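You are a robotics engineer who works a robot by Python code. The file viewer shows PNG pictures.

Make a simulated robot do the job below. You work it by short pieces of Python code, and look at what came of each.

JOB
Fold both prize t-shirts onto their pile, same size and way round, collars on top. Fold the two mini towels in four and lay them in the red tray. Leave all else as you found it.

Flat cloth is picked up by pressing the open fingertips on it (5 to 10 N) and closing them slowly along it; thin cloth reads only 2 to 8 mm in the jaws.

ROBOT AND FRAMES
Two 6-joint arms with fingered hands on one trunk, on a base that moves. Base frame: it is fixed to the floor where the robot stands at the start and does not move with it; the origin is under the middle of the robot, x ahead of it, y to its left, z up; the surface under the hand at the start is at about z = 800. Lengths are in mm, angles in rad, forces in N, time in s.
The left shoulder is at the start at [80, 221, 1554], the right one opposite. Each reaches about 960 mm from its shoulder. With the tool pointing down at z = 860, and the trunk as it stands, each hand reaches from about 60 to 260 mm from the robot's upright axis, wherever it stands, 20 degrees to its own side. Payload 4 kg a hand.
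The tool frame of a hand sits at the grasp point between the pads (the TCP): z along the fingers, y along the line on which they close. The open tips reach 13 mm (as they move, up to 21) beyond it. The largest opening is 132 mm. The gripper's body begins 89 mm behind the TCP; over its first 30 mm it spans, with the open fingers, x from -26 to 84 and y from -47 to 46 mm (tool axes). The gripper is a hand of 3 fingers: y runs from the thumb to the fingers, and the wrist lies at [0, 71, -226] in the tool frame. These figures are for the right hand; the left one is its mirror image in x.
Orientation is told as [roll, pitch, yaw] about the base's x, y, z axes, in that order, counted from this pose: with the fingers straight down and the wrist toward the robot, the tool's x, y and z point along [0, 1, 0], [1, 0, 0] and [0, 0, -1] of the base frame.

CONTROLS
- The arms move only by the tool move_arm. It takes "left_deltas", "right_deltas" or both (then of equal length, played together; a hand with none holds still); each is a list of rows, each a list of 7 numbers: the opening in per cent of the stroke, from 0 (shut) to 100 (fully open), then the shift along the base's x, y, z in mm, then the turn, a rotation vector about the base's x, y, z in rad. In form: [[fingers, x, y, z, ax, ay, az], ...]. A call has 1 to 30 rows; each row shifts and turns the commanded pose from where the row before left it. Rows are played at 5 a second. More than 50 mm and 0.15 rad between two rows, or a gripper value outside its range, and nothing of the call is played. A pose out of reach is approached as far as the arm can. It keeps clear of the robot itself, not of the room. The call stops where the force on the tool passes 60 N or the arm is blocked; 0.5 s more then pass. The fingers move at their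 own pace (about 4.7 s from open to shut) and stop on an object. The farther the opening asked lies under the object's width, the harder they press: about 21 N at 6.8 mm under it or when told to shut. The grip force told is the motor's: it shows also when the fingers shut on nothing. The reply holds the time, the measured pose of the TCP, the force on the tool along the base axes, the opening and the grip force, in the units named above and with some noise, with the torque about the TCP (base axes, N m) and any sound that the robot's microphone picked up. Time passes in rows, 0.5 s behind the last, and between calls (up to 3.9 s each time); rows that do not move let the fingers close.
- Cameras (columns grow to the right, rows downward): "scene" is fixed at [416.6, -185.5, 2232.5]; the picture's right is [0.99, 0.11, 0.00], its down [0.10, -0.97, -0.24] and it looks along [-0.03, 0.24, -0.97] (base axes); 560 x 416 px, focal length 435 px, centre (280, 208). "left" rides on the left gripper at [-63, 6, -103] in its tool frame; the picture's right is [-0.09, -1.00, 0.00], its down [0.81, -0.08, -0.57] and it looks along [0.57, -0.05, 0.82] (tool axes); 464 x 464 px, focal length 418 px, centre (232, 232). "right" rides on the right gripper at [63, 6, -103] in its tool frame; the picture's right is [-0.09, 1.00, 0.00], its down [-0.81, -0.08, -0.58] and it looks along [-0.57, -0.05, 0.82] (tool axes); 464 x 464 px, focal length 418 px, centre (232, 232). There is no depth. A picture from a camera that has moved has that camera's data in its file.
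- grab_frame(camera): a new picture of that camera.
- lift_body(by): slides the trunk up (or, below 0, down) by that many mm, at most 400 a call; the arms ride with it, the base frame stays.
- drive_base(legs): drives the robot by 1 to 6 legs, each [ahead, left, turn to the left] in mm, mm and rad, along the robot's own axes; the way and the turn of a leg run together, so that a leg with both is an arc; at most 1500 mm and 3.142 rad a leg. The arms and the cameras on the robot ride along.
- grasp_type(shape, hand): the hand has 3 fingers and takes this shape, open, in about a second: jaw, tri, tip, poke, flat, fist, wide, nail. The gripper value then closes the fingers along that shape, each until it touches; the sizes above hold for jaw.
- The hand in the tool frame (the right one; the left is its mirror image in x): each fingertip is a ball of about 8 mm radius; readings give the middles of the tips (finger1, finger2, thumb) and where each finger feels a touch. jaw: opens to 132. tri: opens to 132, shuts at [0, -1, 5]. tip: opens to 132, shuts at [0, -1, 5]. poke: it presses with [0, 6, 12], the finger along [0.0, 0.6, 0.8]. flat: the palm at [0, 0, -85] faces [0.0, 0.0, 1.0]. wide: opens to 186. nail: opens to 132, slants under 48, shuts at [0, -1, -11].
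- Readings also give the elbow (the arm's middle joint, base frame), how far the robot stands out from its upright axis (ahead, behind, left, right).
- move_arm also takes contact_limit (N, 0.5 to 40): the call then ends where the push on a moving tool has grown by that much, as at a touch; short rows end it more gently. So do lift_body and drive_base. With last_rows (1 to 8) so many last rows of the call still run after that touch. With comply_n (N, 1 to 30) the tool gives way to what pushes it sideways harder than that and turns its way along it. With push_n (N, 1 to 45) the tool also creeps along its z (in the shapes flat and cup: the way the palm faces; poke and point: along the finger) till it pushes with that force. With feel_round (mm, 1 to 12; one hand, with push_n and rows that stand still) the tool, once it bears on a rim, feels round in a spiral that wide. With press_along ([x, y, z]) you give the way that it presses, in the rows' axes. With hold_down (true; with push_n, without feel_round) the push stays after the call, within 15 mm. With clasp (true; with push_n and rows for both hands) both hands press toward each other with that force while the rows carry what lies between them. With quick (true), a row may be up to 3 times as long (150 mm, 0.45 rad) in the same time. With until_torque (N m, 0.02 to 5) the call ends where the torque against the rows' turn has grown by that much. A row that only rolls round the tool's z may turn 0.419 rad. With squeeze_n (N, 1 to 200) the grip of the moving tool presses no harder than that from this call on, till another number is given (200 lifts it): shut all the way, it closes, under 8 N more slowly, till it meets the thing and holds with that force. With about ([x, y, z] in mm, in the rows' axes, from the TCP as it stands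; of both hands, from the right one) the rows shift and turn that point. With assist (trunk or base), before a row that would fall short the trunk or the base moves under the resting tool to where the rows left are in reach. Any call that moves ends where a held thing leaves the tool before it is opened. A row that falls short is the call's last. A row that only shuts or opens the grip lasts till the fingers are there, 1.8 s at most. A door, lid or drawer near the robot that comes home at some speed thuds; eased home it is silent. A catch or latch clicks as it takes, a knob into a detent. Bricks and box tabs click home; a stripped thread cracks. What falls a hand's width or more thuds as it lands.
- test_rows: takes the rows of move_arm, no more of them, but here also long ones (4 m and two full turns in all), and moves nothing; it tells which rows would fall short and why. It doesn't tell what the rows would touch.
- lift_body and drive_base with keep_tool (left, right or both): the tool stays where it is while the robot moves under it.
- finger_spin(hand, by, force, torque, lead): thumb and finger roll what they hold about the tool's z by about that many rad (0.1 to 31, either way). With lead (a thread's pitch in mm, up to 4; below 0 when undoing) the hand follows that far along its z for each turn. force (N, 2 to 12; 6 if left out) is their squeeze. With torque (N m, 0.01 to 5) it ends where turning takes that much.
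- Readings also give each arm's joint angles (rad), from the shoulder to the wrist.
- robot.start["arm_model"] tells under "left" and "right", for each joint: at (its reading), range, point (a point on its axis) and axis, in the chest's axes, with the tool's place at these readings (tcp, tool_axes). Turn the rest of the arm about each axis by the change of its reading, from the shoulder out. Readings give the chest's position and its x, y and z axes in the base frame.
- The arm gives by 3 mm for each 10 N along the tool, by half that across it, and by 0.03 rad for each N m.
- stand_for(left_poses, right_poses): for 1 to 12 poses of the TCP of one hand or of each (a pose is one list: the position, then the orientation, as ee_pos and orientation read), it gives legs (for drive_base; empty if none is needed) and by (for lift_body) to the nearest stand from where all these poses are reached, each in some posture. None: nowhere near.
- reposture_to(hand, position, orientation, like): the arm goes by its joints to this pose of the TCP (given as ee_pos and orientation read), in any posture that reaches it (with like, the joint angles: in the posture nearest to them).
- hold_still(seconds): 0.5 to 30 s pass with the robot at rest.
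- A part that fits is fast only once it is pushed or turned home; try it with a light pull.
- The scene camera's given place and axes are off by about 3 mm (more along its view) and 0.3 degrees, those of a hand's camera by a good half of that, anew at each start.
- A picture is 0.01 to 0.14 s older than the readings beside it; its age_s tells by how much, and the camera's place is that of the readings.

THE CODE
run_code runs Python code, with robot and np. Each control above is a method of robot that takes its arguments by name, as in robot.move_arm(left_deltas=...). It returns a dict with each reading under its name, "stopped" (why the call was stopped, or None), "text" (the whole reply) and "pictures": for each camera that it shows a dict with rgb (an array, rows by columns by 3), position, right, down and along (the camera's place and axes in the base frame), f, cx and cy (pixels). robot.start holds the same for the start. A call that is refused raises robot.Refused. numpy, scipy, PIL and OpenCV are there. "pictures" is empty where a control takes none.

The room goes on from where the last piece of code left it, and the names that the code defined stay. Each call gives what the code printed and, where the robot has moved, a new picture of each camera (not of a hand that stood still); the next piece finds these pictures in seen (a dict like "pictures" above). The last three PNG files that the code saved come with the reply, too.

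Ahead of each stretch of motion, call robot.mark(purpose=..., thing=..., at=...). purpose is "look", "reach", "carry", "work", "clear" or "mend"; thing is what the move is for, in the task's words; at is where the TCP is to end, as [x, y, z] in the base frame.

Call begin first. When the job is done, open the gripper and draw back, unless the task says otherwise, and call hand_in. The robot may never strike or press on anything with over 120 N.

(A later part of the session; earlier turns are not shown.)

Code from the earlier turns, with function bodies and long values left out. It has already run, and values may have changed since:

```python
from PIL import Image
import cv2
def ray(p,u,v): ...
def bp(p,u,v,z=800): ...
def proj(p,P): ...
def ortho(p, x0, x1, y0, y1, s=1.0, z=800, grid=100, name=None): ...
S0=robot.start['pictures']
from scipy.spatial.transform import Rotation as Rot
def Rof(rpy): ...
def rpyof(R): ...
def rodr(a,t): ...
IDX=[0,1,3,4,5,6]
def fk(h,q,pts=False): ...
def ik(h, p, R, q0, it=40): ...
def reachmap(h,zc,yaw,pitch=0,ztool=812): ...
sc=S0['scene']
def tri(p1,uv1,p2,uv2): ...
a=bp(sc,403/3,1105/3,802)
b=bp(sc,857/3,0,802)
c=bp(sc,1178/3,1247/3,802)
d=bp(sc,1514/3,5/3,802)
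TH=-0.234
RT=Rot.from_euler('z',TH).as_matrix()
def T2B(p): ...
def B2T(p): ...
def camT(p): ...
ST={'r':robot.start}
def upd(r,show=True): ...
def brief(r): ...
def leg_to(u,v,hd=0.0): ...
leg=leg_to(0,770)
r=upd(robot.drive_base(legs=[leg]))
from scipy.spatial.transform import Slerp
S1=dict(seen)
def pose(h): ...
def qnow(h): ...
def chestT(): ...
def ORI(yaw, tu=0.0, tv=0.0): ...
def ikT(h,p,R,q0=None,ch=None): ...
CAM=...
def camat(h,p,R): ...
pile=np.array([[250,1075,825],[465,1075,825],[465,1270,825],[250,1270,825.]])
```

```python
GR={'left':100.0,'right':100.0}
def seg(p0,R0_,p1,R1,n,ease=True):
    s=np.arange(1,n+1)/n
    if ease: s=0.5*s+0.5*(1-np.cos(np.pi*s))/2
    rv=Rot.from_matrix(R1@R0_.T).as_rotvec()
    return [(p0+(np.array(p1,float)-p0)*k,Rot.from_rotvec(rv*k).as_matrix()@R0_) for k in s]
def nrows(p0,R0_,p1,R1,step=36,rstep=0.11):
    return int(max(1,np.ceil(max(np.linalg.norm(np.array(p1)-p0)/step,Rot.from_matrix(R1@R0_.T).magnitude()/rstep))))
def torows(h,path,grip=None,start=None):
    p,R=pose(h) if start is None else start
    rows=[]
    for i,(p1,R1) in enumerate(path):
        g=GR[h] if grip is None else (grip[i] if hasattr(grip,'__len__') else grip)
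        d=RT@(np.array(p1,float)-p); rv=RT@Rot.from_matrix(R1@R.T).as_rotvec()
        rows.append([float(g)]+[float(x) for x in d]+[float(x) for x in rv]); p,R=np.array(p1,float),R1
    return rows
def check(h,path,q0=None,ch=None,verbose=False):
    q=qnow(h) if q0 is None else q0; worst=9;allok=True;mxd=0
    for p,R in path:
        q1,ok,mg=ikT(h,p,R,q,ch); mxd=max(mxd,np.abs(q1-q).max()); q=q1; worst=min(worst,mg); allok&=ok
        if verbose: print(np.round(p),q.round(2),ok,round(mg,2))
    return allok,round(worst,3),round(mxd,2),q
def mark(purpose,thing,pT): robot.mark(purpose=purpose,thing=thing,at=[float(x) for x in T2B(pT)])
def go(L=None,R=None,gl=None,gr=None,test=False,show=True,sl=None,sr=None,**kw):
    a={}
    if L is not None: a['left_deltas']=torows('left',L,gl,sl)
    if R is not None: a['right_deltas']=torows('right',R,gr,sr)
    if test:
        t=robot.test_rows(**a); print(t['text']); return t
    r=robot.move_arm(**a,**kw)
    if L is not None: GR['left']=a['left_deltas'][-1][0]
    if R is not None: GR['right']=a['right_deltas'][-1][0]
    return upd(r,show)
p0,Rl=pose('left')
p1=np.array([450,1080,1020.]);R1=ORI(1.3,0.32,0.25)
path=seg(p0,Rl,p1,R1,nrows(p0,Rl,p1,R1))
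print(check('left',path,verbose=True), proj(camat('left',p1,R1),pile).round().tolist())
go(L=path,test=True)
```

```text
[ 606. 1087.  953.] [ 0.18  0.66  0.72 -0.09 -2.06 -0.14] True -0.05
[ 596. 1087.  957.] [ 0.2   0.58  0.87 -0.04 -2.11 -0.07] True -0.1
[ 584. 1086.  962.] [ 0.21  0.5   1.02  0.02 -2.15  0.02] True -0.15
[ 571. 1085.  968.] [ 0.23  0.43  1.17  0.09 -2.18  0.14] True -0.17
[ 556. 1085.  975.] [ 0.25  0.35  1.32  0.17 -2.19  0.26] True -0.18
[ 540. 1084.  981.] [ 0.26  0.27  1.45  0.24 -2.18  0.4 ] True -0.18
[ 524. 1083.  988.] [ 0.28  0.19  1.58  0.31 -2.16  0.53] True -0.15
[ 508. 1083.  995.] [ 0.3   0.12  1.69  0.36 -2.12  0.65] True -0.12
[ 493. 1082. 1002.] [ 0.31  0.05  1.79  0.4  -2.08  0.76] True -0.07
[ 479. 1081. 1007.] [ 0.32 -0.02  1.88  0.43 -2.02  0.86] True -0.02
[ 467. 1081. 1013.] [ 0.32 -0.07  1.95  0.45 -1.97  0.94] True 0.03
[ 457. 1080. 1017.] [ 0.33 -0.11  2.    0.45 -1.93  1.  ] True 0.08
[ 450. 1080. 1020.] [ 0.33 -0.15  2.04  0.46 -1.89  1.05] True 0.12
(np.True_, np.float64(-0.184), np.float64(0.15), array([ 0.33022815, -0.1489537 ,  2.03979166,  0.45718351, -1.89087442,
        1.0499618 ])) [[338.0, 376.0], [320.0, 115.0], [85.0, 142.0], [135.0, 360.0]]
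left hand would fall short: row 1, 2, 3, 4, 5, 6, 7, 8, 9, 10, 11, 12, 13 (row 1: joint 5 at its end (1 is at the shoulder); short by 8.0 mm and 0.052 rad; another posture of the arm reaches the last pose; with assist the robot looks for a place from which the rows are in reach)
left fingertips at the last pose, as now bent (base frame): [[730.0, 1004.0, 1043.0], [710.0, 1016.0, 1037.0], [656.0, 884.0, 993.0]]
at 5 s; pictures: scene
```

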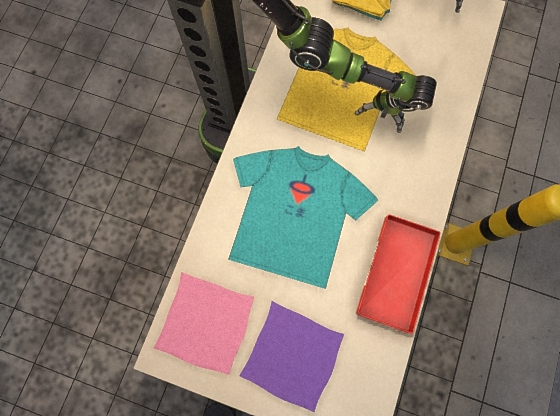

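```python
def fkT(h,q,ch=None):
    c,C=ch if ch is not None else chestT()
    p,R=fk(h,q); return c+C@p, C@R
def jpath(h,p1,R1,n=None,q1=None,step=38,rstep=0.12,start=None,q0=None):
    p0,R0_=pose(h) if start is None else start
    qa,_,_=ikT(h,p0,R0_,q0)
    if q1 is None:
        q=qa
        for p,R in seg(p0,R0_,np.array(p1,float),R1,10,False): q,ok,mg=ikT(h,p,R,q)
        q1=q
    else: q1,ok,mg=ikT(h,p1,R1,q1)
    def mk(n):
        s=np.arange(1,n+1)/n; s=0.6*s+0.4*(1-np.cos(np.pi*s))/2
        return [fkT(h,qa+(q1-qa)*k) for k in s]
    if n is not None: return mk(n)
    for n in range(1,80):
        P=[(p0,R0_)]+mk(n)
        if all(np.linalg.norm(P[i+1][0]-P[i][0])<step*1.2 and Rot.from_matrix(P[i+1][1]@P[i][1].T).magnitude()<rstep*1.2 for i in range(n)): return P[1:]
path=jpath('left',p1,R1)
print(len(path),check('left',path))
t=go(L=path,test=True)
if 'fall short' not in t['text'] or 'would fall short: row 1 ' in t['text']:
    mark('look','pile of folded t-shirts',p1)
    r=go(L=path)
    print(r['pictures'].keys())
```

```text
13 (np.True_, np.float64(0.021), np.float64(0.14), array([ 0.33028033, -0.1490795 ,  2.03994631,  0.45717579, -1.89092894,
        1.049899  ]))
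every row is in reach
left fingertips at the last pose, as now bent (base frame): [[730.0, 1005.0, 1043.0], [710.0, 1017.0, 1037.0], [656.0, 884.0, 993.0]]
t 8.4 stopped: None
  left T [ 448.3 1080.8 1020.9] rpyT [-0.25  -0.325  1.339] F [-0.1  0.6 -0.3] gap 132.0 grip 0.1 q [0.332, -0.161, 0.0, 2.058, 0.456, -1.895, 1.049]
  right T [552.5 618.6 899.3] rpyT [-0.002  0.003 -0.017] F [0.1 0.5 0.4] gap 132.0 grip 0.1 q [-0.138, 0.518, 0.0, 0.801, 0.098, -2.012, 0.148]
  base T [ 10.8 773.3] head -0.015 chest [191.1, 751.4, 1554.2]
dict_keys([])
at 8 s; pictures: scene, left
```

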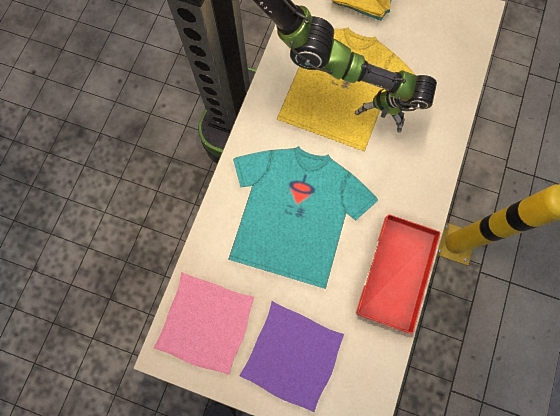

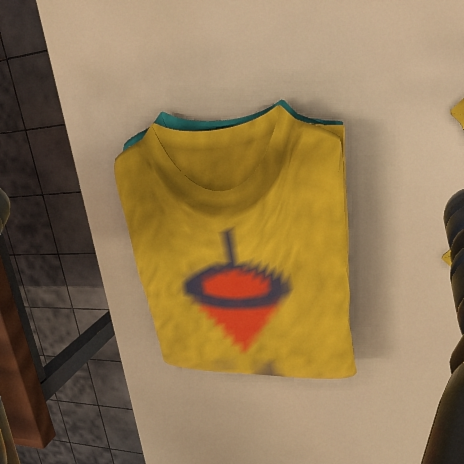

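```python
S2=dict(seen)
pl=camT(S2['left'])
Image.fromarray(pl['rgb']).resize((1392,1392),Image.LANCZOS).save('o1.png')
ortho(pl,180,560,1000,1340,3,z=825,grid=50,name='o0.png')
# height by matching the scene camera
sT=camT(S0['scene'])
print(tri(sT,(320+185/14,22/14),pl,(355,377)))
print(tri(sT,(320+855/14,212/14),pl,(344,126)))
print(tri(sT,(320+985/14,125/14),pl,(279,106)))
print(tri(sT,(320+980/14,168/14),pl,(283,100)))
l1=camT(S1['left'])
print(tri(l1,(425,265),pl,(149,124)), tri(l1,(404,248),pl,(161,112)))
print('table end',bp(l1,0,316,802),bp(l1,440,337,802),bp(pl,38,0,802),bp(pl,145,463,802))
```

```text
(array([ 254.9708907 , 1060.41152854,  833.01192748]), array([ 254.65160013, 1060.66732486,  833.26517153]))
(array([ 440.95426534, 1060.07393382,  837.51540781]), array([ 453.64183363, 1058.89064151,  836.4786489 ]))
(array([ 466.10049819, 1102.32217821,  831.64451655]), array([ 471.68315007, 1102.08306459,  831.51315248]))
(array([ 468.74957571, 1101.99942008,  816.18879374]), array([ 475.24906924, 1101.82498936,  816.13678207]))
(array([ 469.05751165, 1200.89918869,  826.48178357]), array([ 470.9974867, 1206.101155 ,  829.2739431])) (array([ 477.5956615 , 1200.86810179,  807.72732509]), array([ 478.80061486, 1204.0671874 ,  809.34699068]))
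table end [ 794.84474128 1301.25931275  802.        ] [ 410.88855235 1300.59927504  802.        ] [ 581.58716425 1303.06824877  802.        ] [  88.95821389 1307.13172758  802.        ]
at 8 s; pictures: o1.png, o0.png
```

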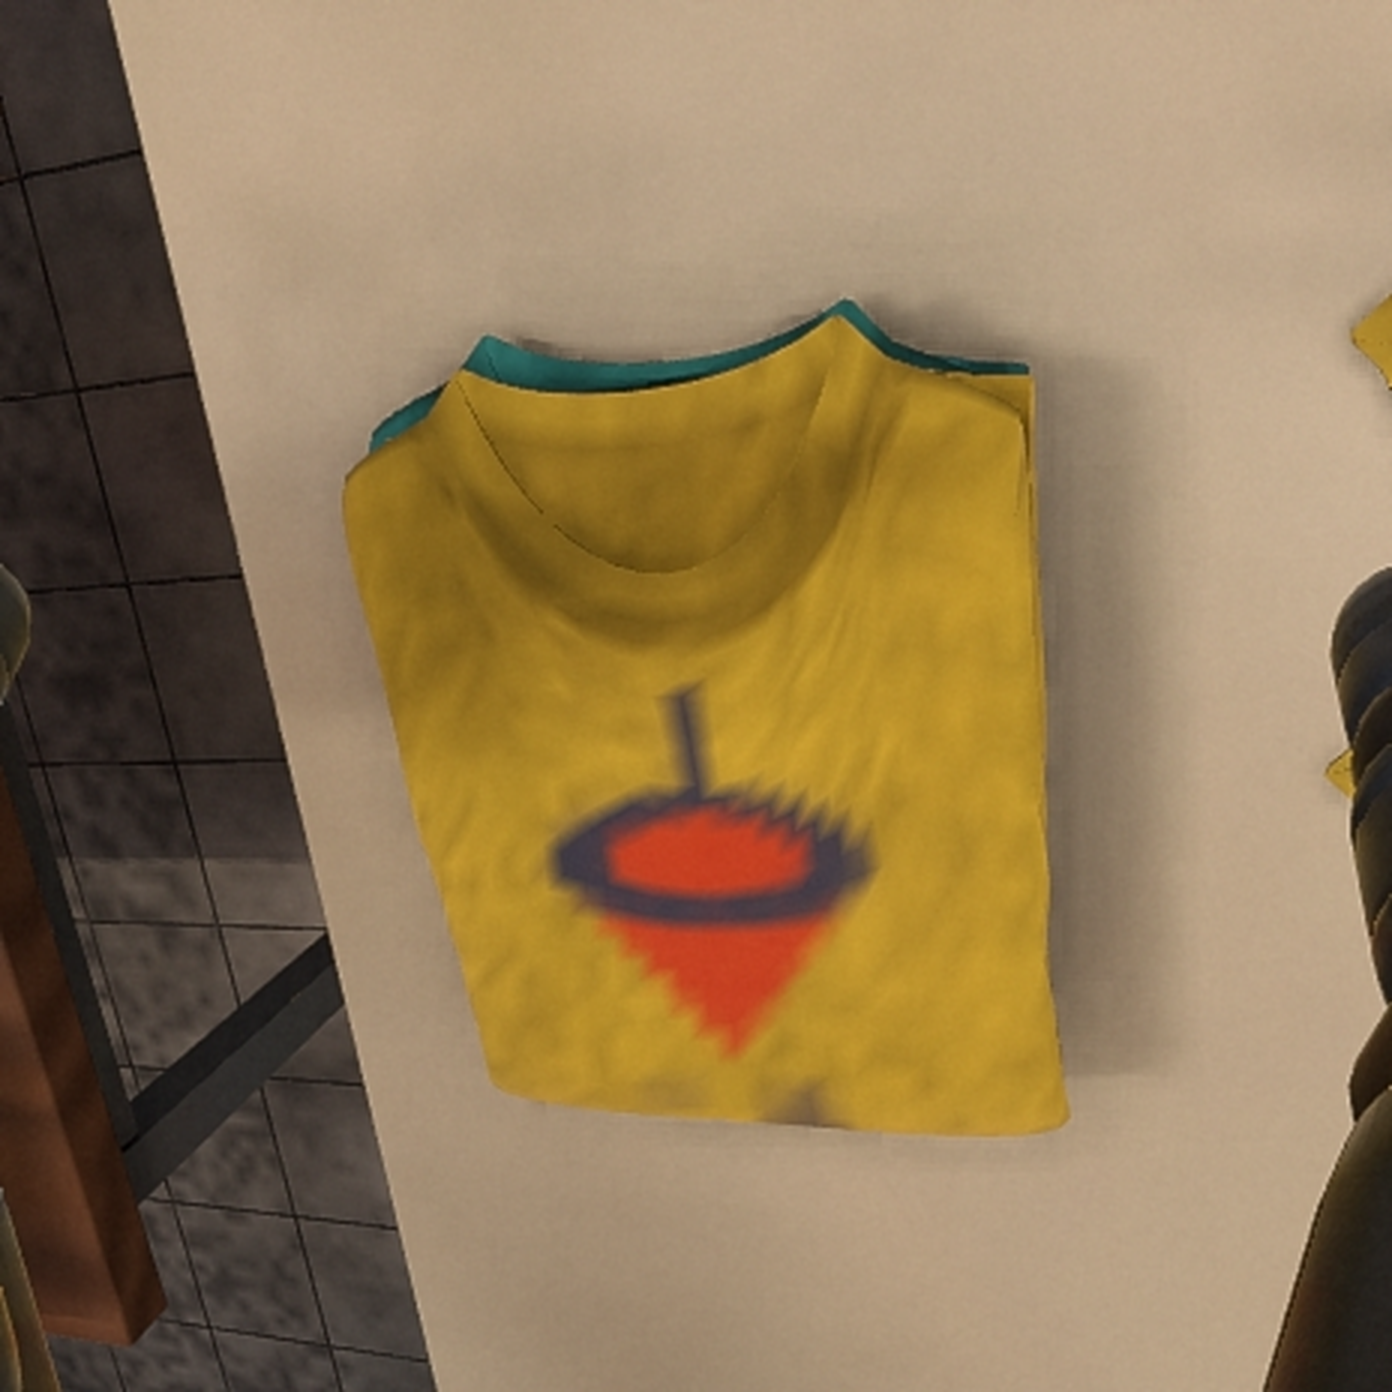

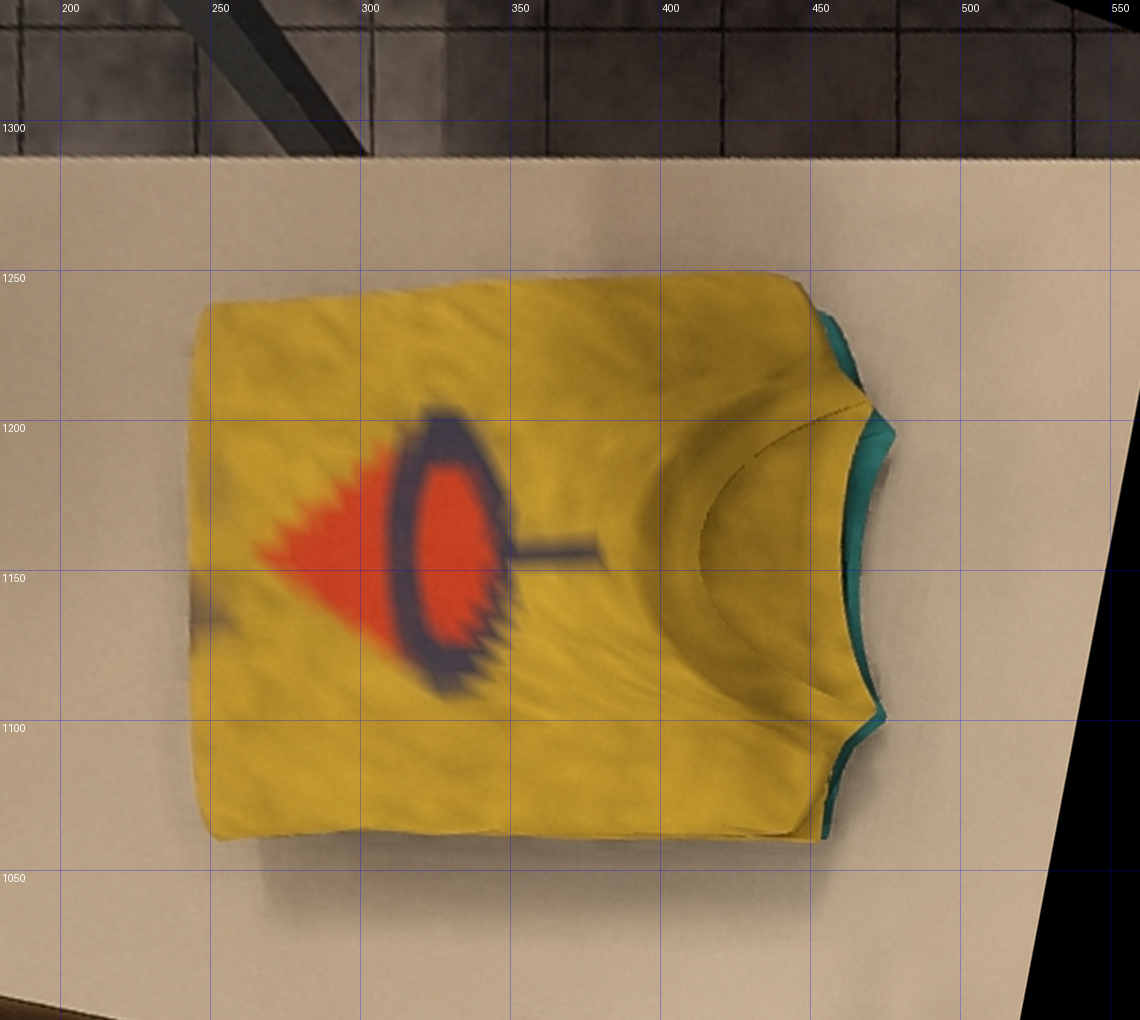

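```python
print([bp(pl,u,v,833).round() for u,v in [(355,377),(166,363),(115,160),(344,126),(279,106),(153,123),(244,354),(260,378)]])
c0,C0=chestT()
def CH(zc,u=10.8,v=773.3,hd=-0.015):
    Rz=Rot.from_euler('z',hd).as_matrix()
    return np.array([u,v,zc])+Rz@np.array([2.5,0,0]),Rz
for zc in (1554,1480,1420,1350):
  for yaw,roll in ((3.14,0.17),(3.0,0.1),(2.9,0.05),(2.8,0.0)):
    print('chest',zc,'yaw',yaw,'roll',roll)
    for h,sg,v in (('left',1,945),('right',-1,572)):
        s='';q=np.array([0,0.2,1.2,0.5*sg,-0.8,2.4*sg])
        for u,z in ((293,817),(400,1000),(475,817),(300,990)):
            q,ok,mg=ikT(h,[u,v,z],ORI(sg*yaw,0,-sg*roll),q,CH(zc))
            s+=' %s %.2f %s |'%(q.round(2).tolist(),mg,'' if ok else 'X')
        print('  ',h[0],s)
```

```text
[array([ 254., 1061.,  833.]), array([ 254., 1232.,  833.]), array([ 446., 1241.,  833.]), array([ 453., 1059.,  833.]), array([ 472., 1102.,  833.]), array([ 471., 1201.,  833.]), array([ 269., 1153.,  833.]), array([ 246., 1141.,  833.])]
chest 1554 yaw 3.14 roll 0.17
   l  [-0.06, -0.56, 1.7, 0.2, -0.44, 3.12] -0.12  | [-0.02, -0.39, 2.15, 0.12, -1.06, 3.22] -0.22  | [-0.01, -0.11, 1.37, 0.21, -0.57, 3.1] -0.09  | [-0.05, -0.68, 2.28, 0.11, -0.9, 3.23] -0.23  |
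   r  [0.11, -0.54, 1.69, 0.45, -0.51, -3.53] -0.52  | [0.06, -0.37, 2.14, 0.2, -1.09, -3.18] -0.18  | [0.04, -0.09, 1.36, 0.3, -0.59, -3.33] -0.32  | [0.1, -0.66, 2.27, 0.26, -0.95, -3.28] -0.28  |
chest 1554 yaw 3.0 roll 0.1
   l  [-0.1, -0.55, 1.7, 0.22, -0.45, 2.99] 0.01  | [-0.05, -0.38, 2.15, 0.15, -1.07, 3.08] -0.07  | [-0.03, -0.11, 1.38, 0.25, -0.58, 2.92] 0.08  | [-0.09, -0.68, 2.28, 0.13, -0.9, 3.1] -0.10  |
   r  [0.07, -0.54, 1.69, 0.46, -0.51, -3.66] -0.66  | [0.03, -0.36, 2.14, 0.22, -1.09, -3.32] -0.32  | [0.02, -0.09, 1.36, 0.34, -0.6, -3.5] -0.50  | [0.06, -0.66, 2.28, 0.27, -0.95, -3.4] -0.40  |
chest 1554 yaw 2.9 roll 0.05
   l  [-0.13, -0.55, 1.7, 0.23, -0.46, 2.89] 0.11  | [-0.06, -0.38, 2.15, 0.16, -1.08, 2.97] 0.03  | [-0.05, -0.11, 1.38, 0.28, -0.59, 2.8] 0.20  | [-0.12, -0.67, 2.28, 0.13, -0.92, 3.01] -0.01  |
   r  [0.04, -0.54, 1.7, 0.46, -0.53, -3.74] -0.74  | [0.01, -0.36, 2.14, 0.24, -1.11, -3.43] -0.42  | [0.01, -0.09, 1.36, 0.36, -0.62, -3.61] -0.61  | [0.03, -0.65, 2.28, 0.27, -0.96, -3.49] -0.49  |
chest 1554 yaw 2.8 roll 0.0
   l  [-0.16, -0.55, 1.7, 0.23, -0.48, 2.81] 0.20  | [-0.08, -0.37, 2.15, 0.18, -1.11, 2.87] 0.13  | [-0.06, -0.1, 1.38, 0.3, -0.62, 2.69] 0.31  | [-0.15, -0.66, 2.28, 0.14, -0.94, 2.92] 0.08  |
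   r  [0.0, -0.54, 1.7, 0.45, -0.55, -3.81] -0.81  | [-0.0, -0.35, 2.14, 0.25, -1.13, -3.52] -0.52  | [-0.01, -0.09, 1.36, 0.37, -0.65, -3.72] -0.72  | [0.0, -0.65, 2.28, 0.27, -0.99, -3.57] -0.57  |
chest 1480 yaw 3.14 roll 0.17
   l  [-0.05, -0.64, 1.97, 0.15, -0.63, 3.18] -0.18  | [-0.02, -0.34, 2.34, 0.11, -1.29, 3.25] -0.25  | [-0.01, -0.17, 1.66, 0.16, -0.79, 3.16] -0.16  | [-0.05, -0.67, 2.49, 0.1, -1.12, 3.26] -0.26  |
   r  [0.11, -0.62, 1.96, 0.34, -0.69, -3.4] -0.39  | [0.05, -0.32, 2.32, 0.18, -1.31, -3.13] -0.13  | [0.04, -0.15, 1.64, 0.23, -0.81, -3.24] -0.23  | [0.1, -0.64, 2.48, 0.23, -1.16, -3.22] -0.21  |
chest 1480 yaw 3.0 roll 0.1
   l  [-0.1, -0.64, 1.97, 0.16, -0.63, 3.06] -0.05  | [-0.05, -0.34, 2.34, 0.13, -1.3, 3.11] -0.11  | [-0.03, -0.17, 1.66, 0.19, -0.8, 3.0] 0.00  | [-0.09, -0.67, 2.5, 0.11, -1.12, 3.13] -0.13  |
   r  [0.07, -0.62, 1.97, 0.35, -0.69, -3.52] -0.52  | [0.03, -0.32, 2.33, 0.2, -1.32, -3.27] -0.27  | [0.02, -0.15, 1.64, 0.26, -0.82, -3.39] -0.39  | [0.06, -0.64, 2.49, 0.24, -1.17, -3.34] -0.34  |
chest 1480 yaw 2.9 roll 0.05
   l  [-0.13, -0.63, 1.97, 0.17, -0.65, 2.97] 0.04  | [-0.06, -0.33, 2.34, 0.15, -1.31, 3.01] -0.01  | [-0.05, -0.16, 1.66, 0.21, -0.81, 2.89] 0.12  | [-0.12, -0.66, 2.5, 0.12, -1.14, 3.04] -0.04  |
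   r  [0.04, -0.62, 1.97, 0.35, -0.7, -3.61] -0.61  | [0.01, -0.31, 2.33, 0.22, -1.34, -3.37] -0.37  | [0.01, -0.15, 1.64, 0.28, -0.83, -3.51] -0.50  | [0.03, -0.64, 2.49, 0.24, -1.18, -3.43] -0.43  |
chest 1480 yaw 2.8 roll 0.0
   l  [-0.16, -0.63, 1.98, 0.17, -0.67, 2.88] 0.13  | [-0.08, -0.32, 2.34, 0.16, -1.34, 2.92] 0.09  | [-0.06, -0.16, 1.66, 0.23, -0.83, 2.78] 0.22  | [-0.15, -0.65, 2.49, 0.12, -1.16, 2.96] 0.04  |
   r  [0.0, -0.62, 1.97, 0.35, -0.72, -3.69] -0.69  | [-0.0, -0.31, 2.32, 0.23, -1.36, -3.46] -0.46  | [-0.01, -0.14, 1.64, 0.29, -0.86, -3.61] -0.61  | [0.0, -0.63, 2.49, 0.24, -1.2, -3.51] -0.51  |
chest 1420 yaw 3.14 roll 0.17
   l  [-0.05, -0.68, 2.17, 0.12, -0.78, 3.22] -0.21  | [-0.02, -0.26, 2.47, 0.11, -1.5, 3.27] -0.27  | [-0.01, -0.19, 1.85, 0.14, -0.96, 3.19] -0.19  | [-0.05, -0.61, 2.65, 0.09, -1.33, 3.28] -0.28  |
   r  [0.11, -0.66, 2.16, 0.29, -0.83, -3.33] -0.32  | [0.05, -0.24, 2.45, 0.18, -1.52, -3.1] -0.09  | [0.04, -0.17, 1.83, 0.2, -0.98, -3.19] -0.19  | [0.1, -0.59, 2.64, 0.21, -1.37, -3.17] -0.17  |
chest 1420 yaw 3.0 roll 0.1
   l  [-0.1, -0.68, 2.17, 0.13, -0.79, 3.09] -0.09  | [-0.05, -0.26, 2.47, 0.13, -1.51, 3.14] -0.14  | [-0.03, -0.18, 1.85, 0.17, -0.97, 3.04] -0.04  | [-0.09, -0.61, 2.65, 0.1, -1.34, 3.16] -0.15  |
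   r  [0.07, -0.66, 2.17, 0.3, -0.84, -3.45] -0.45  | [0.03, -0.24, 2.45, 0.2, -1.53, -3.23] -0.23  | [0.02, -0.17, 1.83, 0.23, -0.99, -3.34] -0.34  | [0.06, -0.58, 2.64, 0.22, -1.38, -3.29] -0.29  |
chest 1420 yaw 2.9 roll 0.05
   l  [-0.13, -0.68, 2.17, 0.14, -0.8, 3.0] 0.00  | [-0.06, -0.25, 2.47, 0.14, -1.52, 3.04] -0.04  | [-0.05, -0.18, 1.85, 0.19, -0.98, 2.93] 0.07  | [-0.12, -0.6, 2.65, 0.11, -1.35, 3.07] -0.09  |
   r  [0.04, -0.66, 2.17, 0.3, -0.85, -3.54] -0.54  | [0.01, -0.23, 2.45, 0.21, -1.54, -3.32] -0.32  | [0.01, -0.16, 1.83, 0.25, -1.0, -3.45] -0.45  | [0.03, -0.58, 2.64, 0.23, -1.39, -3.38] -0.37  |
chest 1420 yaw 2.8 roll 0.0
   l  [-0.16, -0.67, 2.17, 0.15, -0.82, 2.91] 0.09  | [-0.08, -0.24, 2.46, 0.16, -1.54, 2.95] 0.05  | [-0.06, -0.17, 1.85, 0.2, -1.0, 2.83] 0.18  | [-0.15, -0.59, 2.65, 0.12, -1.38, 2.98] -0.08  |
   r  [0.0, -0.66, 2.17, 0.3, -0.87, -3.62] -0.62  | [-0.01, -0.22, 2.45, 0.22, -1.56, -3.42] -0.42  | [-0.01, -0.16, 1.83, 0.26, -1.03, -3.55] -0.55  | [0.0, -0.57, 2.64, 0.23, -1.41, -3.46] -0.46  |
chest 1350 yaw 3.14 roll 0.17
   l  [-0.05, -0.7, 2.38, 0.1, -0.97, 3.24] -0.24  | [-0.02, -0.1, 2.59, 0.11, -1.78, 3.3] -0.30  | [-0.01, -0.17, 2.04, 0.12, -1.17, 3.22] -0.22  | [-0.05, -0.46, 2.81, 0.09, -1.65, 3.31] -0.31  |
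   r  [0.11, -0.68, 2.37, 0.25, -1.02, -3.26] -0.26  | [0.05, -0.08, 2.57, 0.18, -1.79, -3.05] -0.05  | [0.04, -0.15, 2.02, 0.18, -1.18, -3.14] -0.14  | [0.1, -0.43, 2.8, 0.21, -1.68, -3.1] -0.23  |
chest 1350 yaw 3.0 roll 0.1
   l  [-0.1, -0.7, 2.38, 0.11, -0.98, 3.12] -0.12  | [-0.05, -0.1, 2.59, 0.13, -1.78, 3.17] -0.17  | [-0.03, -0.17, 2.04, 0.15, -1.17, 3.08] -0.07  | [-0.09, -0.45, 2.81, 0.1, -1.65, 3.19] -0.25  |
   r  [0.07, -0.68, 2.38, 0.26, -1.03, -3.39] -0.38  | [0.03, -0.08, 2.57, 0.2, -1.8, -3.18] -0.17  | [0.02, -0.15, 2.02, 0.2, -1.19, -3.29] -0.29  | [0.06, -0.42, 2.8, 0.22, -1.69, -3.22] -0.23  |
chest 1350 yaw 2.9 roll 0.05
   l  [-0.13, -0.69, 2.38, 0.12, -0.99, 3.03] -0.03  | [-0.06, -0.09, 2.59, 0.15, -1.8, 3.08] -0.08  | [-0.05, -0.16, 2.04, 0.17, -1.19, 2.97] 0.03  | [-0.12, -0.44, 2.81, 0.11, -1.67, 3.1] -0.24  |
   r  [0.04, -0.68, 2.38, 0.26, -1.04, -3.47] -0.47  | [0.01, -0.07, 2.57, 0.22, -1.81, -3.27] -0.26  | [0.01, -0.15, 2.02, 0.22, -1.2, -3.39] -0.39  | [0.03, -0.41, 2.8, 0.22, -1.7, -3.3] -0.30  |
chest 1350 yaw 2.8 roll 0.0
   l  [-0.16, -0.69, 2.38, 0.13, -1.01, 2.95] 0.06  | [-0.08, -0.08, 2.58, 0.16, -1.82, 2.99] -0.01  | [-0.06, -0.16, 2.03, 0.18, -1.21, 2.87] 0.13  | [-0.15, -0.42, 2.81, 0.12, -1.7, 3.02] -0.24  |
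   r  [0.0, -0.67, 2.38, 0.26, -1.06, -3.55] -0.55  | [-0.01, -0.07, 2.57, 0.23, -1.83, -3.36] -0.35  | [-0.01, -0.14, 2.02, 0.24, -1.22, -3.5] -0.49  | [0.0, -0.4, 2.8, 0.23, -1.73, -3.38] -0.38  |
at 8 s; pictures: none, as the robot has not moved
```

```python
def masks(rgb):
    hsv=cv2.cvtColor(np.ascontiguousarray(rgb),cv2.COLOR_RGB2HSV).astype(int);H,Sa,V=hsv[...,0],hsv[...,1],hsv[...,2]
    return dict(yellow=(H>15)&(H<35)&(Sa>135)&(V>50),teal=(H>70)&(H<100)&(Sa>80),pink=((H>155)|(H<3))&(Sa>55)&(Sa<140)&(V>120),purple=(H>122)&(H<155)&(Sa>70))
def outline(p,col,x0,x1,y0,y1,z=803,eps=4):
    I=np.array(ortho(p,x0,x1,y0,y1,2,z=z,grid=0)); m=masks(I)[col].astype(np.uint8)
    m=cv2.morphologyEx(m,cv2.MORPH_CLOSE,np.ones((5,5),np.uint8))
    cs,_=cv2.findContours(m,cv2.RETR_EXTERNAL,cv2.CHAIN_APPROX_NONE); c=max(cs,key=cv2.contourArea)
    a=cv2.approxPolyDP(c,eps*2,True)[:,0,:]
    f=lambda a: np.c_[x0+(a[:,0]+.5)/2,y1-(a[:,1]+.5)/2]
    return f(a),f(c[:,0,:])
s1=camT(S1['scene']);s0=camT(S0['scene'])
tp,tc=outline(s1,'teal',80,700,0,520);print('teal',tp.round().tolist())
print('yel0',outline(s0,'yellow',80,700,630,1040)[0].round().tolist())
print('yel1',outline(s1,'yellow',80,700,510,800)[0].round().tolist())
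print('yelL',outline(camT(S0['left']),'yellow',150,700,510,950)[0].round().tolist())
print('yelR',outline(camT(S1['right']),'yellow',150,700,510,950)[0].round().tolist())
print('tealR',outline(camT(S1['right']),'teal',150,700,200,520)[0].round().tolist())
print('pink',outline(s1,'pink',80,390,-350,-20)[0].round().tolist())
print('purple',outline(s1,'purple',370,700,-350,-20)[0].round().tolist())
print('neck from left cam',[bp(pl,*uv,803).round() for uv in ((450,111),(442,257))])
```

```text
teal [[550.0, 432.0], [425.0, 482.0], [403.0, 470.0], [368.0, 465.0], [319.0, 476.0], [301.0, 463.0], [208.0, 420.0], [129.0, 368.0], [122.0, 357.0], [178.0, 276.0], [211.0, 290.0], [217.0, 286.0], [232.0, 30.0], [557.0, 46.0], [546.0, 303.0], [552.0, 307.0], [586.0, 297.0], [633.0, 385.0]]
yel0 [[644.0, 876.0], [574.0, 924.0], [464.0, 975.0], [448.0, 988.0], [418.0, 978.0], [369.0, 979.0], [340.0, 993.0], [316.0, 979.0], [212.0, 940.0], [132.0, 894.0], [179.0, 806.0], [213.0, 813.0], [220.0, 808.0], [215.0, 690.0], [219.0, 675.0], [211.0, 673.0], [223.0, 665.0], [242.0, 633.0], [241.0, 641.0], [303.0, 644.0], [326.0, 638.0], [363.0, 650.0], [398.0, 639.0], [490.0, 667.0], [516.0, 691.0], [531.0, 676.0], [525.0, 704.0], [556.0, 724.0], [545.0, 727.0], [551.0, 797.0], [560.0, 799.0], [585.0, 788.0], [596.0, 793.0], [643.0, 864.0]]
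yel1 [[553.0, 787.0], [533.0, 775.0], [537.0, 796.0], [523.0, 792.0], [516.0, 798.0], [508.0, 790.0], [492.0, 800.0], [449.0, 800.0], [411.0, 778.0], [417.0, 772.0], [401.0, 753.0], [392.0, 761.0], [397.0, 767.0], [388.0, 772.0], [392.0, 778.0], [381.0, 783.0], [382.0, 787.0], [369.0, 777.0], [316.0, 789.0], [280.0, 786.0], [244.0, 774.0], [218.0, 777.0], [226.0, 770.0], [219.0, 768.0], [213.0, 553.0], [539.0, 541.0], [546.0, 702.0], [534.0, 714.0], [528.0, 712.0], [532.0, 706.0], [520.0, 707.0], [518.0, 700.0], [508.0, 698.0], [509.0, 691.0], [500.0, 694.0], [476.0, 665.0], [470.0, 666.0], [470.0, 684.0], [476.0, 679.0], [480.0, 699.0], [486.0, 695.0], [492.0, 720.0], [502.0, 721.0], [511.0, 736.0], [521.0, 728.0], [520.0, 756.0], [526.0, 778.0], [538.0, 771.0], [536.0, 765.0], [549.0, 769.0]]
yelL [[624.0, 950.0], [605.0, 950.0], [612.0, 902.0], [542.0, 941.0], [399.0, 893.0], [398.0, 873.0], [431.0, 862.0], [438.0, 843.0], [392.0, 788.0], [344.0, 847.0], [354.0, 865.0], [386.0, 874.0], [386.0, 889.0], [174.0, 818.0], [190.0, 794.0], [226.0, 803.0], [222.0, 649.0], [150.0, 805.0], [150.0, 774.0], [199.0, 682.0], [209.0, 645.0], [220.0, 633.0], [220.0, 645.0], [227.0, 641.0], [231.0, 616.0], [270.0, 564.0], [301.0, 542.0], [548.0, 534.0], [559.0, 791.0], [596.0, 780.0], [627.0, 823.0]]
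yelR [[461.0, 671.0], [421.0, 582.0], [424.0, 565.0], [409.0, 539.0], [546.0, 536.0], [551.0, 661.0]]
tealR [[370.0, 468.0], [370.0, 446.0], [359.0, 419.0], [346.0, 347.0], [376.0, 357.0], [379.0, 381.0], [383.0, 358.0], [422.0, 347.0], [423.0, 322.0], [402.0, 287.0], [553.0, 272.0], [556.0, 306.0], [593.0, 287.0], [640.0, 377.0], [629.0, 395.0], [554.0, 435.0], [452.0, 471.0], [431.0, 484.0], [400.0, 468.0]]
pink [[348.0, -59.0], [101.0, -65.0], [110.0, -125.0], [111.0, -311.0], [253.0, -316.0], [358.0, -305.0], [363.0, -170.0]]
purple [[412.0, -53.0], [414.0, -126.0], [403.0, -244.0], [393.0, -295.0], [526.0, -315.0], [639.0, -317.0], [657.0, -199.0], [657.0, -74.0], [605.0, -75.0]]
neck from left cam [array([453., 990., 803.]), array([346., 994., 803.])]
at 8 s; pictures: none, as the robot has not moved
```

```python
def side_ori(h,yaw=2.92,roll=0.05,tu=0.0):
    sg=1 if h=='left' else -1
    return ORI(sg*yaw,tu,-sg*roll)
QS=np.array([-0.1,-0.5,1.8,0.2,-0.6,2.85])
pL=np.array([308,945,895.]);pR=np.array([294,571,895.])
RL=side_ori('left',2.88);RR=side_ori('right',2.97)
a=jpath('left',pL,RL,q1=QS);b=jpath('right',pR,RR,q1=QS);n=max(len(a),len(b));print(len(a),len(b))
a=jpath('left',pL,RL,q1=QS,n=n);b=jpath('right',pR,RR,q1=QS,n=n)
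print(check('left',a),check('right',b))
for (p,R),(p2,R2) in zip(a,b): print(p.round(),rpyof(R).round(2),p2.round(),rpyof(R2).round(2))
gg=np.linspace(100,34,n+1)[1:]
t=go(L=a,R=b,gl=gg,gr=gg,test=True)
```

```text
15 28
(np.True_, np.float64(0.081), np.float64(0.08), array([-0.11200893, -0.59342308,  1.97033713,  0.19488591, -0.68366322,
        2.92085547])) (np.True_, np.float64(0.042), np.float64(0.12), array([ 0.01640677, -0.61550845,  1.98119102,  0.2679699 , -0.69401096,
        2.80697507]))
[ 446. 1079. 1017.] [-0.24 -0.33  1.38] [552. 612. 892.] [-0.03 -0.03 -0.07]
[ 442. 1078. 1012.] [-0.24 -0.33  1.42] [550. 605. 884.] [-0.06 -0.06 -0.13]
[ 439. 1076. 1008.] [-0.23 -0.32  1.47] [548. 598. 877.] [-0.09 -0.1  -0.2 ]
[ 435. 1074. 1003.] [-0.23 -0.32  1.52] [545. 590. 870.] [-0.12 -0.15 -0.27]
[ 430. 1071.  997.] [-0.22 -0.32  1.58] [540. 581. 863.] [-0.14 -0.19 -0.35]
[ 425. 1068.  992.] [-0.22 -0.32  1.64] [534. 572. 856.] [-0.16 -0.24 -0.44]
[ 419. 1065.  986.] [-0.21 -0.32  1.71] [527. 563. 851.] [-0.17 -0.29 -0.54]
[ 413. 1061.  980.] [-0.21 -0.31  1.77] [518. 554. 845.] [-0.17 -0.34 -0.65]
[ 407. 1056.  974.] [-0.2  -0.31  1.84] [508. 546. 841.] [-0.16 -0.39 -0.76]
[ 400. 1051.  967.] [-0.2  -0.3   1.91] [496. 538. 837.] [-0.14 -0.44 -0.89]
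[ 394. 1046.  961.] [-0.19 -0.29  1.98] [482. 531. 834.] [-0.12 -0.47 -1.02]
[ 387. 1040.  955.] [-0.19 -0.28  2.05] [467. 525. 832.] [-0.08 -0.5  -1.17]
[ 380. 1034.  949.] [-0.18 -0.27  2.12] [452. 520. 831.] [-0.04 -0.52 -1.32]
[ 373. 1028.  943.] [-0.18 -0.25  2.19] [435. 517. 830.] [ 0.   -0.52 -1.48]
[ 366. 1022.  937.] [-0.17 -0.23  2.26] [419. 515. 830.] [ 0.05 -0.51 -1.63]
[ 359. 1015.  932.] [-0.16 -0.21  2.33] [402. 515. 831.] [ 0.09 -0.49 -1.78]
[ 353. 1008.  926.] [-0.15 -0.19  2.39] [386. 516. 832.] [ 0.12 -0.46 -1.93]
[ 347. 1001.  922.] [-0.14 -0.17  2.46] [371. 518. 835.] [ 0.14 -0.42 -2.06]
[341. 994. 917.] [-0.12 -0.15  2.51] [357. 522. 838.] [ 0.15 -0.38 -2.19]
[336. 988. 913.] [-0.11 -0.13  2.57] [345. 527. 842.] [ 0.15 -0.33 -2.31]
[331. 981. 909.] [-0.09 -0.11  2.62] [334. 532. 846.] [ 0.15 -0.28 -2.42]
[327. 975. 906.] [-0.07 -0.09  2.67] [324. 538. 852.] [ 0.13 -0.23 -2.52]
[323. 969. 903.] [-0.05 -0.07  2.71] [316. 544. 858.] [ 0.11 -0.18 -2.61]
[319. 963. 901.] [-0.03 -0.05  2.75] [310. 550. 865.] [ 0.08 -0.13 -2.7 ]
[316. 958. 899.] [-0.01 -0.03  2.79] [304. 556. 872.] [ 0.05 -0.09 -2.78]
[313. 953. 897.] [ 0.01 -0.01  2.82] [300. 561. 880.] [ 0.02 -0.05 -2.85]
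[310. 949. 896.] [0.03 0.   2.85] [297. 566. 888.] [-0.02 -0.02 -2.91]
[308. 945. 895.] [0.05 0.01 2.88] [294. 571. 895.] [-0.05  0.01 -2.97]
every row is in reach
left fingertips at the last pose, as now bent (base frame): [[459.0, 893.0, 888.0], [448.0, 872.0, 890.0], [585.0, 812.0, 892.0]]
right fingertips at the last pose, as now bent (base frame): [[342.0, 480.0, 890.0], [344.0, 504.0, 891.0], [492.0, 482.0, 893.0]]
at 8 s; pictures: scene
```

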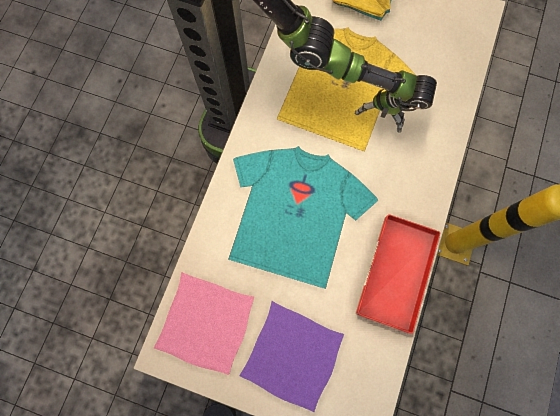

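```python
def pos_ik(h,p,q,ch=None):
    c,C=ch if ch is not None else chestT(); pc=C.T@(np.array(p,float)-c); q=np.array(q,float)
    for k in range(30):
        f0=fk(h,q)[0]; e=pc-f0
        if np.linalg.norm(e)<0.02: break
        J=np.array([(fk(h,q+1e-5*np.eye(6)[i])[0]-f0)/1e-5 for i in range(3)]).T
        d=np.linalg.solve(J.T@J+10*np.eye(3),J.T@e); q[:3]+=d*min(1,0.3/np.abs(d).max())
    return q
def hpath(h,p1,R1,q1=None,n=None,arc=0.0,start=None,q0=None,step=44,rstep=0.14,ch=None,via=None):
    p0,R0_=pose(h) if start is None else start
    p1=np.array(p1,float)
    qa,_,_=ikT(h,p0,R0_,q0,ch)
    if q1 is None:
        q=qa
        for p,R in seg(p0,R0_,p1,R1,10,False): q,ok,mg=ikT(h,p,R,q,ch)
        q1=q
    else: q1,ok,mg=ikT(h,p1,R1,q1,ch)
    def mk(n):
        s=np.arange(1,n+1)/n; s=0.7*s+0.3*(1-np.cos(np.pi*s))/2; out=[]
        for k in s:
            p=p0+(p1-p0)*k+np.array([0,0,arc])*4*k*(1-k)
            if via is not None: p=p+np.array(via)*4*k*(1-k)
            out.append(fkT(h,pos_ik(h,p,qa+(q1-qa)*k,ch),ch))
        out[-1]=(p1,R1)
        return out
    if n is not None: return mk(n)
    n=max(1,nrows(p0,R0_,p1,R1,step,rstep))
    while n<80:
        P=[(p0,R0_)]+mk(n)
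        if all(np.linalg.norm(P[i+1][0]-P[i][0])<step and Rot.from_matrix(P[i+1][1]@P[i][1].T).magnitude()<rstep for i in range(n)): return P[1:]
        n+=1
def both(kl,kr):
    n=max(len(hpath('left',**kl)),len(hpath('right',**kr)))
    return hpath('left',n=n,**kl),hpath('right',n=n,**kr)
a,b=both(dict(p1=pL,R1=RL,q1=QS),dict(p1=pR,R1=RR,q1=QS,arc=10));n=len(a)
print(n,check('left',a),check('right',b))
gg=np.linspace(100,34,n+1)[1:]
t=go(L=a,R=b,gl=gg,gr=gg,test=True)
if 'every row is in reach' in t['text'] and n<=30:
    mark('reach','yellow t-shirt, near fold line',pL)
    r=go(L=a,R=b,gl=gg,gr=gg)
    print(r['left_fingertips'],r['right_fingertips'])
```

```text
Traceback (most recent call last):
  File "code13", line 36, in <module>
    a,b=both(dict(p1=pL,R1=RL,q1=QS),dict(p1=pR,R1=RR,q1=QS,arc=10));n=len(a)
        ~~~~^^^^^^^^^^^^^^^^^^^^^^^^^^^^^^^^^^^^^^^^^^^^^^^^^^^^^^^^
  File "code13", line 34, in both
    n=max(len(hpath('left',**kl)),len(hpath('right',**kr)))
                                  ~~~^^^^^^^^^^^^^^^^^^^^^
TypeError: object of type 'NoneType' has no len()
at 8 s; pictures: none, as the robot has not moved
```

```python
P=hpath('right',pR,RR,q1=QS,arc=10,n=26)
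q=qnow('right')
for p,R in P:
    q,ok,mg=ikT('right',p,R,q); print(p.round(),rpyof(R).round(2),q.round(2),ok)
print(ikT('right',pR,RR,QS), qnow('right'))
```

```text
[545. 617. 900.] [-0.01 -0.18 -0.07] [-0.15  0.34  1.11  0.1  -1.96  0.22] True
[537. 616. 901.] [-0.02 -0.26 -0.13] [-0.16  0.26  1.24  0.11 -1.92  0.3 ] True
[529. 614. 902.] [-0.03 -0.33 -0.2 ] [-0.17  0.19  1.33  0.11 -1.88  0.39] True
[520. 613. 903.] [-0.03 -0.38 -0.28] [-0.19  0.13  1.41  0.12 -1.83  0.48] True
[511. 611. 904.] [-0.03 -0.43 -0.36] [-0.2   0.08  1.47  0.12 -1.78  0.57] True
[501. 609. 905.] [-0.01 -0.48 -0.46] [-0.22  0.03  1.52  0.13 -1.74  0.68] True
[491. 607. 906.] [ 0.01 -0.51 -0.57] [-0.23 -0.02  1.57  0.14 -1.68  0.78] True
[480. 605. 906.] [ 0.04 -0.54 -0.68] [-0.25 -0.06  1.62  0.14 -1.63  0.89] True
[469. 603. 907.] [ 0.08 -0.56 -0.81] [-0.26 -0.1   1.65  0.15 -1.57  1.  ] True
[458. 601. 907.] [ 0.12 -0.57 -0.94] [-0.27 -0.14  1.69  0.16 -1.52  1.12] True
[446. 599. 907.] [ 0.16 -0.56 -1.08] [-0.28 -0.17  1.72  0.17 -1.46  1.24] True
[435. 597. 907.] [ 0.2  -0.55 -1.22] [-0.29 -0.21  1.75  0.17 -1.4   1.36] True
[423. 595. 907.] [ 0.24 -0.52 -1.37] [-0.29 -0.24  1.78  0.18 -1.34  1.48] True
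[412. 593. 907.] [ 0.27 -0.48 -1.51] [-0.29 -0.27  1.8   0.19 -1.29  1.6 ] True
[400. 591. 906.] [ 0.29 -0.44 -1.64] [-0.29 -0.3   1.83  0.2  -1.23  1.72] True
[389. 588. 906.] [ 0.3  -0.38 -1.78] [-0.28 -0.33  1.85  0.2  -1.17  1.83] True
[377. 586. 905.] [ 0.29 -0.33 -1.91] [-0.26 -0.36  1.87  0.21 -1.11  1.95] True
[366. 584. 904.] [ 0.28 -0.27 -2.04] [-0.24 -0.39  1.9   0.22 -1.06  2.06] True
[356. 582. 903.] [ 0.26 -0.22 -2.16] [-0.22 -0.42  1.91  0.23 -1.    2.17] True
[346. 580. 902.] [ 0.22 -0.17 -2.28] [-0.19 -0.45  1.93  0.23 -0.95  2.28] True
[336. 579. 901.] [ 0.19 -0.12 -2.41] [-0.16 -0.48  1.94  0.24 -0.9   2.38] True
[326. 577. 900.] [ 0.14 -0.08 -2.53] [-0.13 -0.51  1.96  0.25 -0.86  2.47] True
[317. 575. 899.] [ 0.1  -0.05 -2.64] [-0.09 -0.54  1.97  0.25 -0.81  2.57] True
[309. 574. 897.] [ 0.05 -0.02 -2.76] [-0.06 -0.57  1.97  0.26 -0.77  2.65] True
[301. 572. 896.] [-0.   -0.   -2.87] [-0.02 -0.59  1.98  0.26 -0.73  2.73] True
[294. 571. 895.] [-0.05  0.01 -2.97] [ 0.02 -0.62  1.98  0.27 -0.69  2.81] True
(array([ 0.0163325 , -0.61551252,  1.9812341 ,  0.26788228, -0.6940311 ,
        2.80710707]), np.True_, np.float64(0.19486292506250802)) [-0.138  0.518  0.801  0.098 -2.012  0.148]
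at 8 s; pictures: none, as the robot has not moved
```

```python
def hpath(h,p1,R1,q1=None,n=None,arc=0.0,start=None,q0=None,step=44,rstep=0.142,ch=None,via=None,mix=0.0):
    p0,R0_=pose(h) if start is None else start
    p1=np.array(p1,float)
    qa,_,_=ikT(h,p0,R0_,q0,ch)
    if q1 is None:
        q=qa
        for p,R in seg(p0,R0_,p1,R1,10,False): q,ok,mg=ikT(h,p,R,q,ch)
        q1=q
    else: q1,ok,mg=ikT(h,p1,R1,q1,ch)
    # dense path, then even steps with soft ends
    K=np.linspace(0,1,121);D=[]
    for k in K:
        pj,Rj=fkT(h,qa+(q1-qa)*k,ch)
        p=p0+(p1-p0)*k; p=p+np.array([mix,mix,0])*(pj-p)+np.array([0,0,arc])*4*k*(1-k)
        if via is not None: p=p+np.array(via)*4*k*(1-k)
        D.append((p,Rj))
    D[0]=(p0,R0_);D[-1]=(p1,R1)
    return resample(D,n,step,rstep)
def resample(D,n=None,step=44,rstep=0.142,soft=0.15):
    L=np.r_[0,np.cumsum([max(np.linalg.norm(D[i+1][0]-D[i][0])/step,Rot.from_matrix(D[i+1][1]@D[i][1].T).magnitude()/rstep,1e-6) for i in range(len(D)-1)])]
    if n is None: n=int(np.ceil(L[-1]*(1+soft*0.58)+0.01))
    s=np.arange(1,n+1)/n; s=(1-soft)*s+soft*(1-np.cos(np.pi*s))/2
    sl=Slerp(L,Rot.from_matrix([d[1] for d in D])); P=np.array([d[0] for d in D])
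    return [(np.array([np.interp(k*L[-1],L,P[:,j]) for j in range(3)]),sl(min(k*L[-1],L[-1])).as_matrix()) for k in s]
a,b=both(dict(p1=pL,R1=RL,q1=QS),dict(p1=pR,R1=RR,q1=QS,arc=10));n=len(a)
print(n,check('left',a),check('right',b))
gg=np.linspace(100,34,n+1)[1:]
t=go(L=a,R=b,gl=gg,gr=gg,test=True)
if 'every row is in reach' in t['text'] and n<=30:
    mark('reach','yellow t-shirt, near fold line',pL)
    r=go(L=a,R=b,gl=gg,gr=gg)
    print(r['left_fingertips'],r['right_fingertips'])
```

```text
25 (np.True_, np.float64(0.081), np.float64(0.08), array([-0.11181331, -0.59341364,  1.97033128,  0.19509774, -0.68370219,
        2.92053834])) (np.True_, np.float64(-0.007), np.float64(0.13), array([ 0.01631322, -0.61551857,  1.98124028,  0.26787361, -0.69399814,
        2.80713078]))
right hand would fall short: row 1 (row 1: joint 5 at its end (1 is at the shoulder); short by 6.0 mm and 0.052 rad; another posture of the arm reaches the last pose; with assist the robot looks for a place from which the rows are in reach)
left fingertips at the last pose, as now bent (base frame): [[459.0, 893.0, 888.0], [447.0, 872.0, 889.0], [584.0, 812.0, 892.0]]
right fingertips at the last pose, as now bent (base frame): [[342.0, 480.0, 890.0], [344.0, 504.0, 891.0], [492.0, 483.0, 892.0]]
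at 8 s; pictures: scene
```

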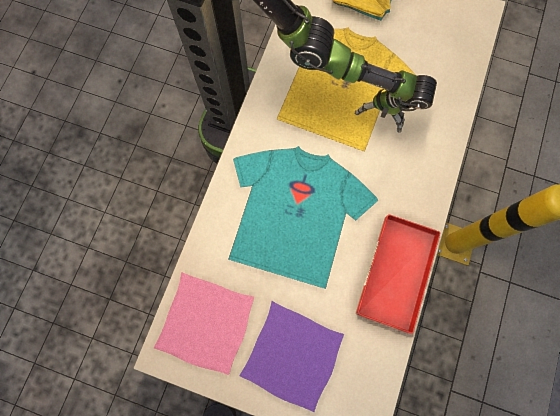

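```python
a,b=both(dict(p1=pL,R1=RL,q1=QS),dict(p1=pR,R1=RR,q1=QS,arc=0,mix=0.5));n=len(a)
b=[(p,Rot.from_rotvec([0,-x,0]).as_matrix()@R) for (p,R),x in zip(b,list(np.linspace(0.05,0,8))+[0]*n)]
print(n,check('left',a),check('right',b))
gg=np.linspace(100,34,n+1)[1:]
t=go(L=a,R=b,gl=gg,gr=gg,test=True)
if 'every row is in reach' in t['text'] and n<=30:
    mark('reach','yellow t-shirt, near fold line',pL)
    r=go(L=a,R=b,gl=gg,gr=gg)
    print(r['left_fingertips'],r['right_fingertips'])
```

```text
25 (np.True_, np.float64(0.081), np.float64(0.08), array([-0.11181331, -0.59341364,  1.97033128,  0.19509774, -0.68370219,
        2.92053834])) (np.True_, np.float64(0.019), np.float64(0.17), array([ 0.01632783, -0.61551425,  1.98123609,  0.26787323, -0.69402873,
        2.80711914]))
every row is in reach
left fingertips at the last pose, as now bent (base frame): [[459.0, 893.0, 888.0], [447.0, 872.0, 889.0], [584.0, 812.0, 892.0]]
right fingertips at the last pose, as now bent (base frame): [[343.0, 480.0, 889.0], [344.0, 504.0, 890.0], [492.0, 482.0, 892.0]]
t 14.7 stopped: None
  left T [307.4 944.6 895.2] rpyT [0.044 0.012 2.88 ] F [-0.5 -0.5 -0.3] gap 45.2 grip 0.2 q [-0.124, -0.599, 0.0, 1.974, 0.178, -0.679, 2.941]
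  right T [292.9 570.6 895.1] rpyT [-0.051  0.009 -2.968] F [ 0.7 -0.2  0.2] gap 45.2 grip 0.0 q [0.024, -0.623, 0.0, 1.986, 0.279, -0.693, 2.791]
  base T [ 10.8 773.3] head -0.015 chest [187.8, 751.9, 1554.2]
[[-12.2, 31.4, 5.4], [12.3, 31.5, 5.4], [-0.5, -31.4, 3.8]] [[12.2, 29.6, 5.1], [-11.2, 30.4, 4.8], [0.0, -31.4, 3.5]]
at 15 s; pictures: scene, right, left
```

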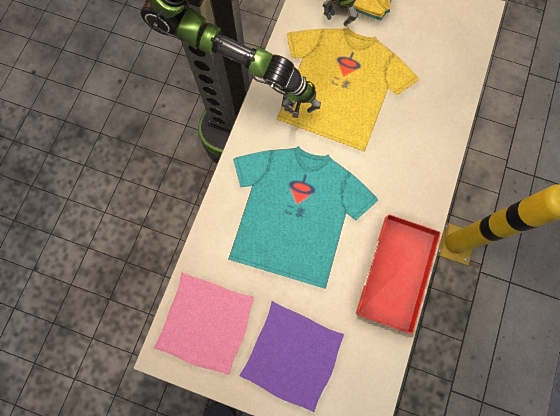

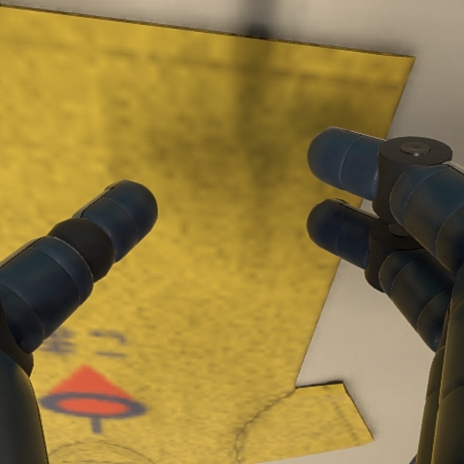

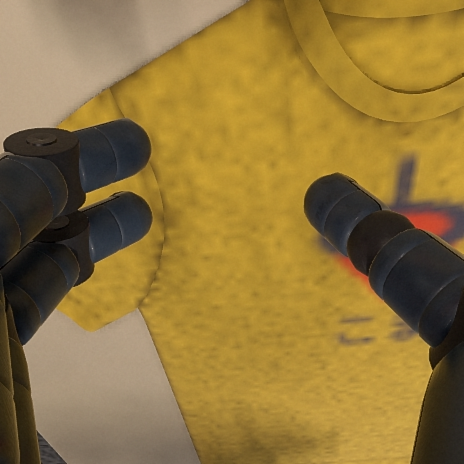

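```python
S3=dict(seen);cl=camT(S3['left']);cr=camT(S3['right'])
print('armpit',tri(cl,(139,308),cr,(297,388)))
print('sleeve low',tri(cl,(94,332),cr,(342,383)))
print('hem corner',bp(cr,414,58,803),bp(cr,0,6,803))
def duo(name,x0,x1,y0,y1,z=803,s=1.6,S=None,cams=('left','right','scene')):
    S=seen if S is None else S
    ims=[ortho(camT(S[c]),x0,x1,y0,y1,s,z=z,grid=50) for c in cams]
    W=sum(i.width for i in ims);I=Image.new('RGB',(W,ims[0].height));x=0
    for i in ims: I.paste(i,(x,0));x+=i.width
    I.save(name)
duo('o0.png',100,560,500,1030,s=2,cams=('left','right'))
```

```text
armpit (array([222.50832359, 810.74772108, 801.18257547]), array([220.14374894, 810.8276282 , 802.2736776 ]))
sleeve low (array([186.20974303, 796.56491864, 805.05281877]), array([186.63790733, 796.54765799, 804.77337538]))
hem corner [215.38585307 549.65132219 803.        ] [390.3539556  543.75086197 803.        ]
at 15 s; pictures: o0.png
```

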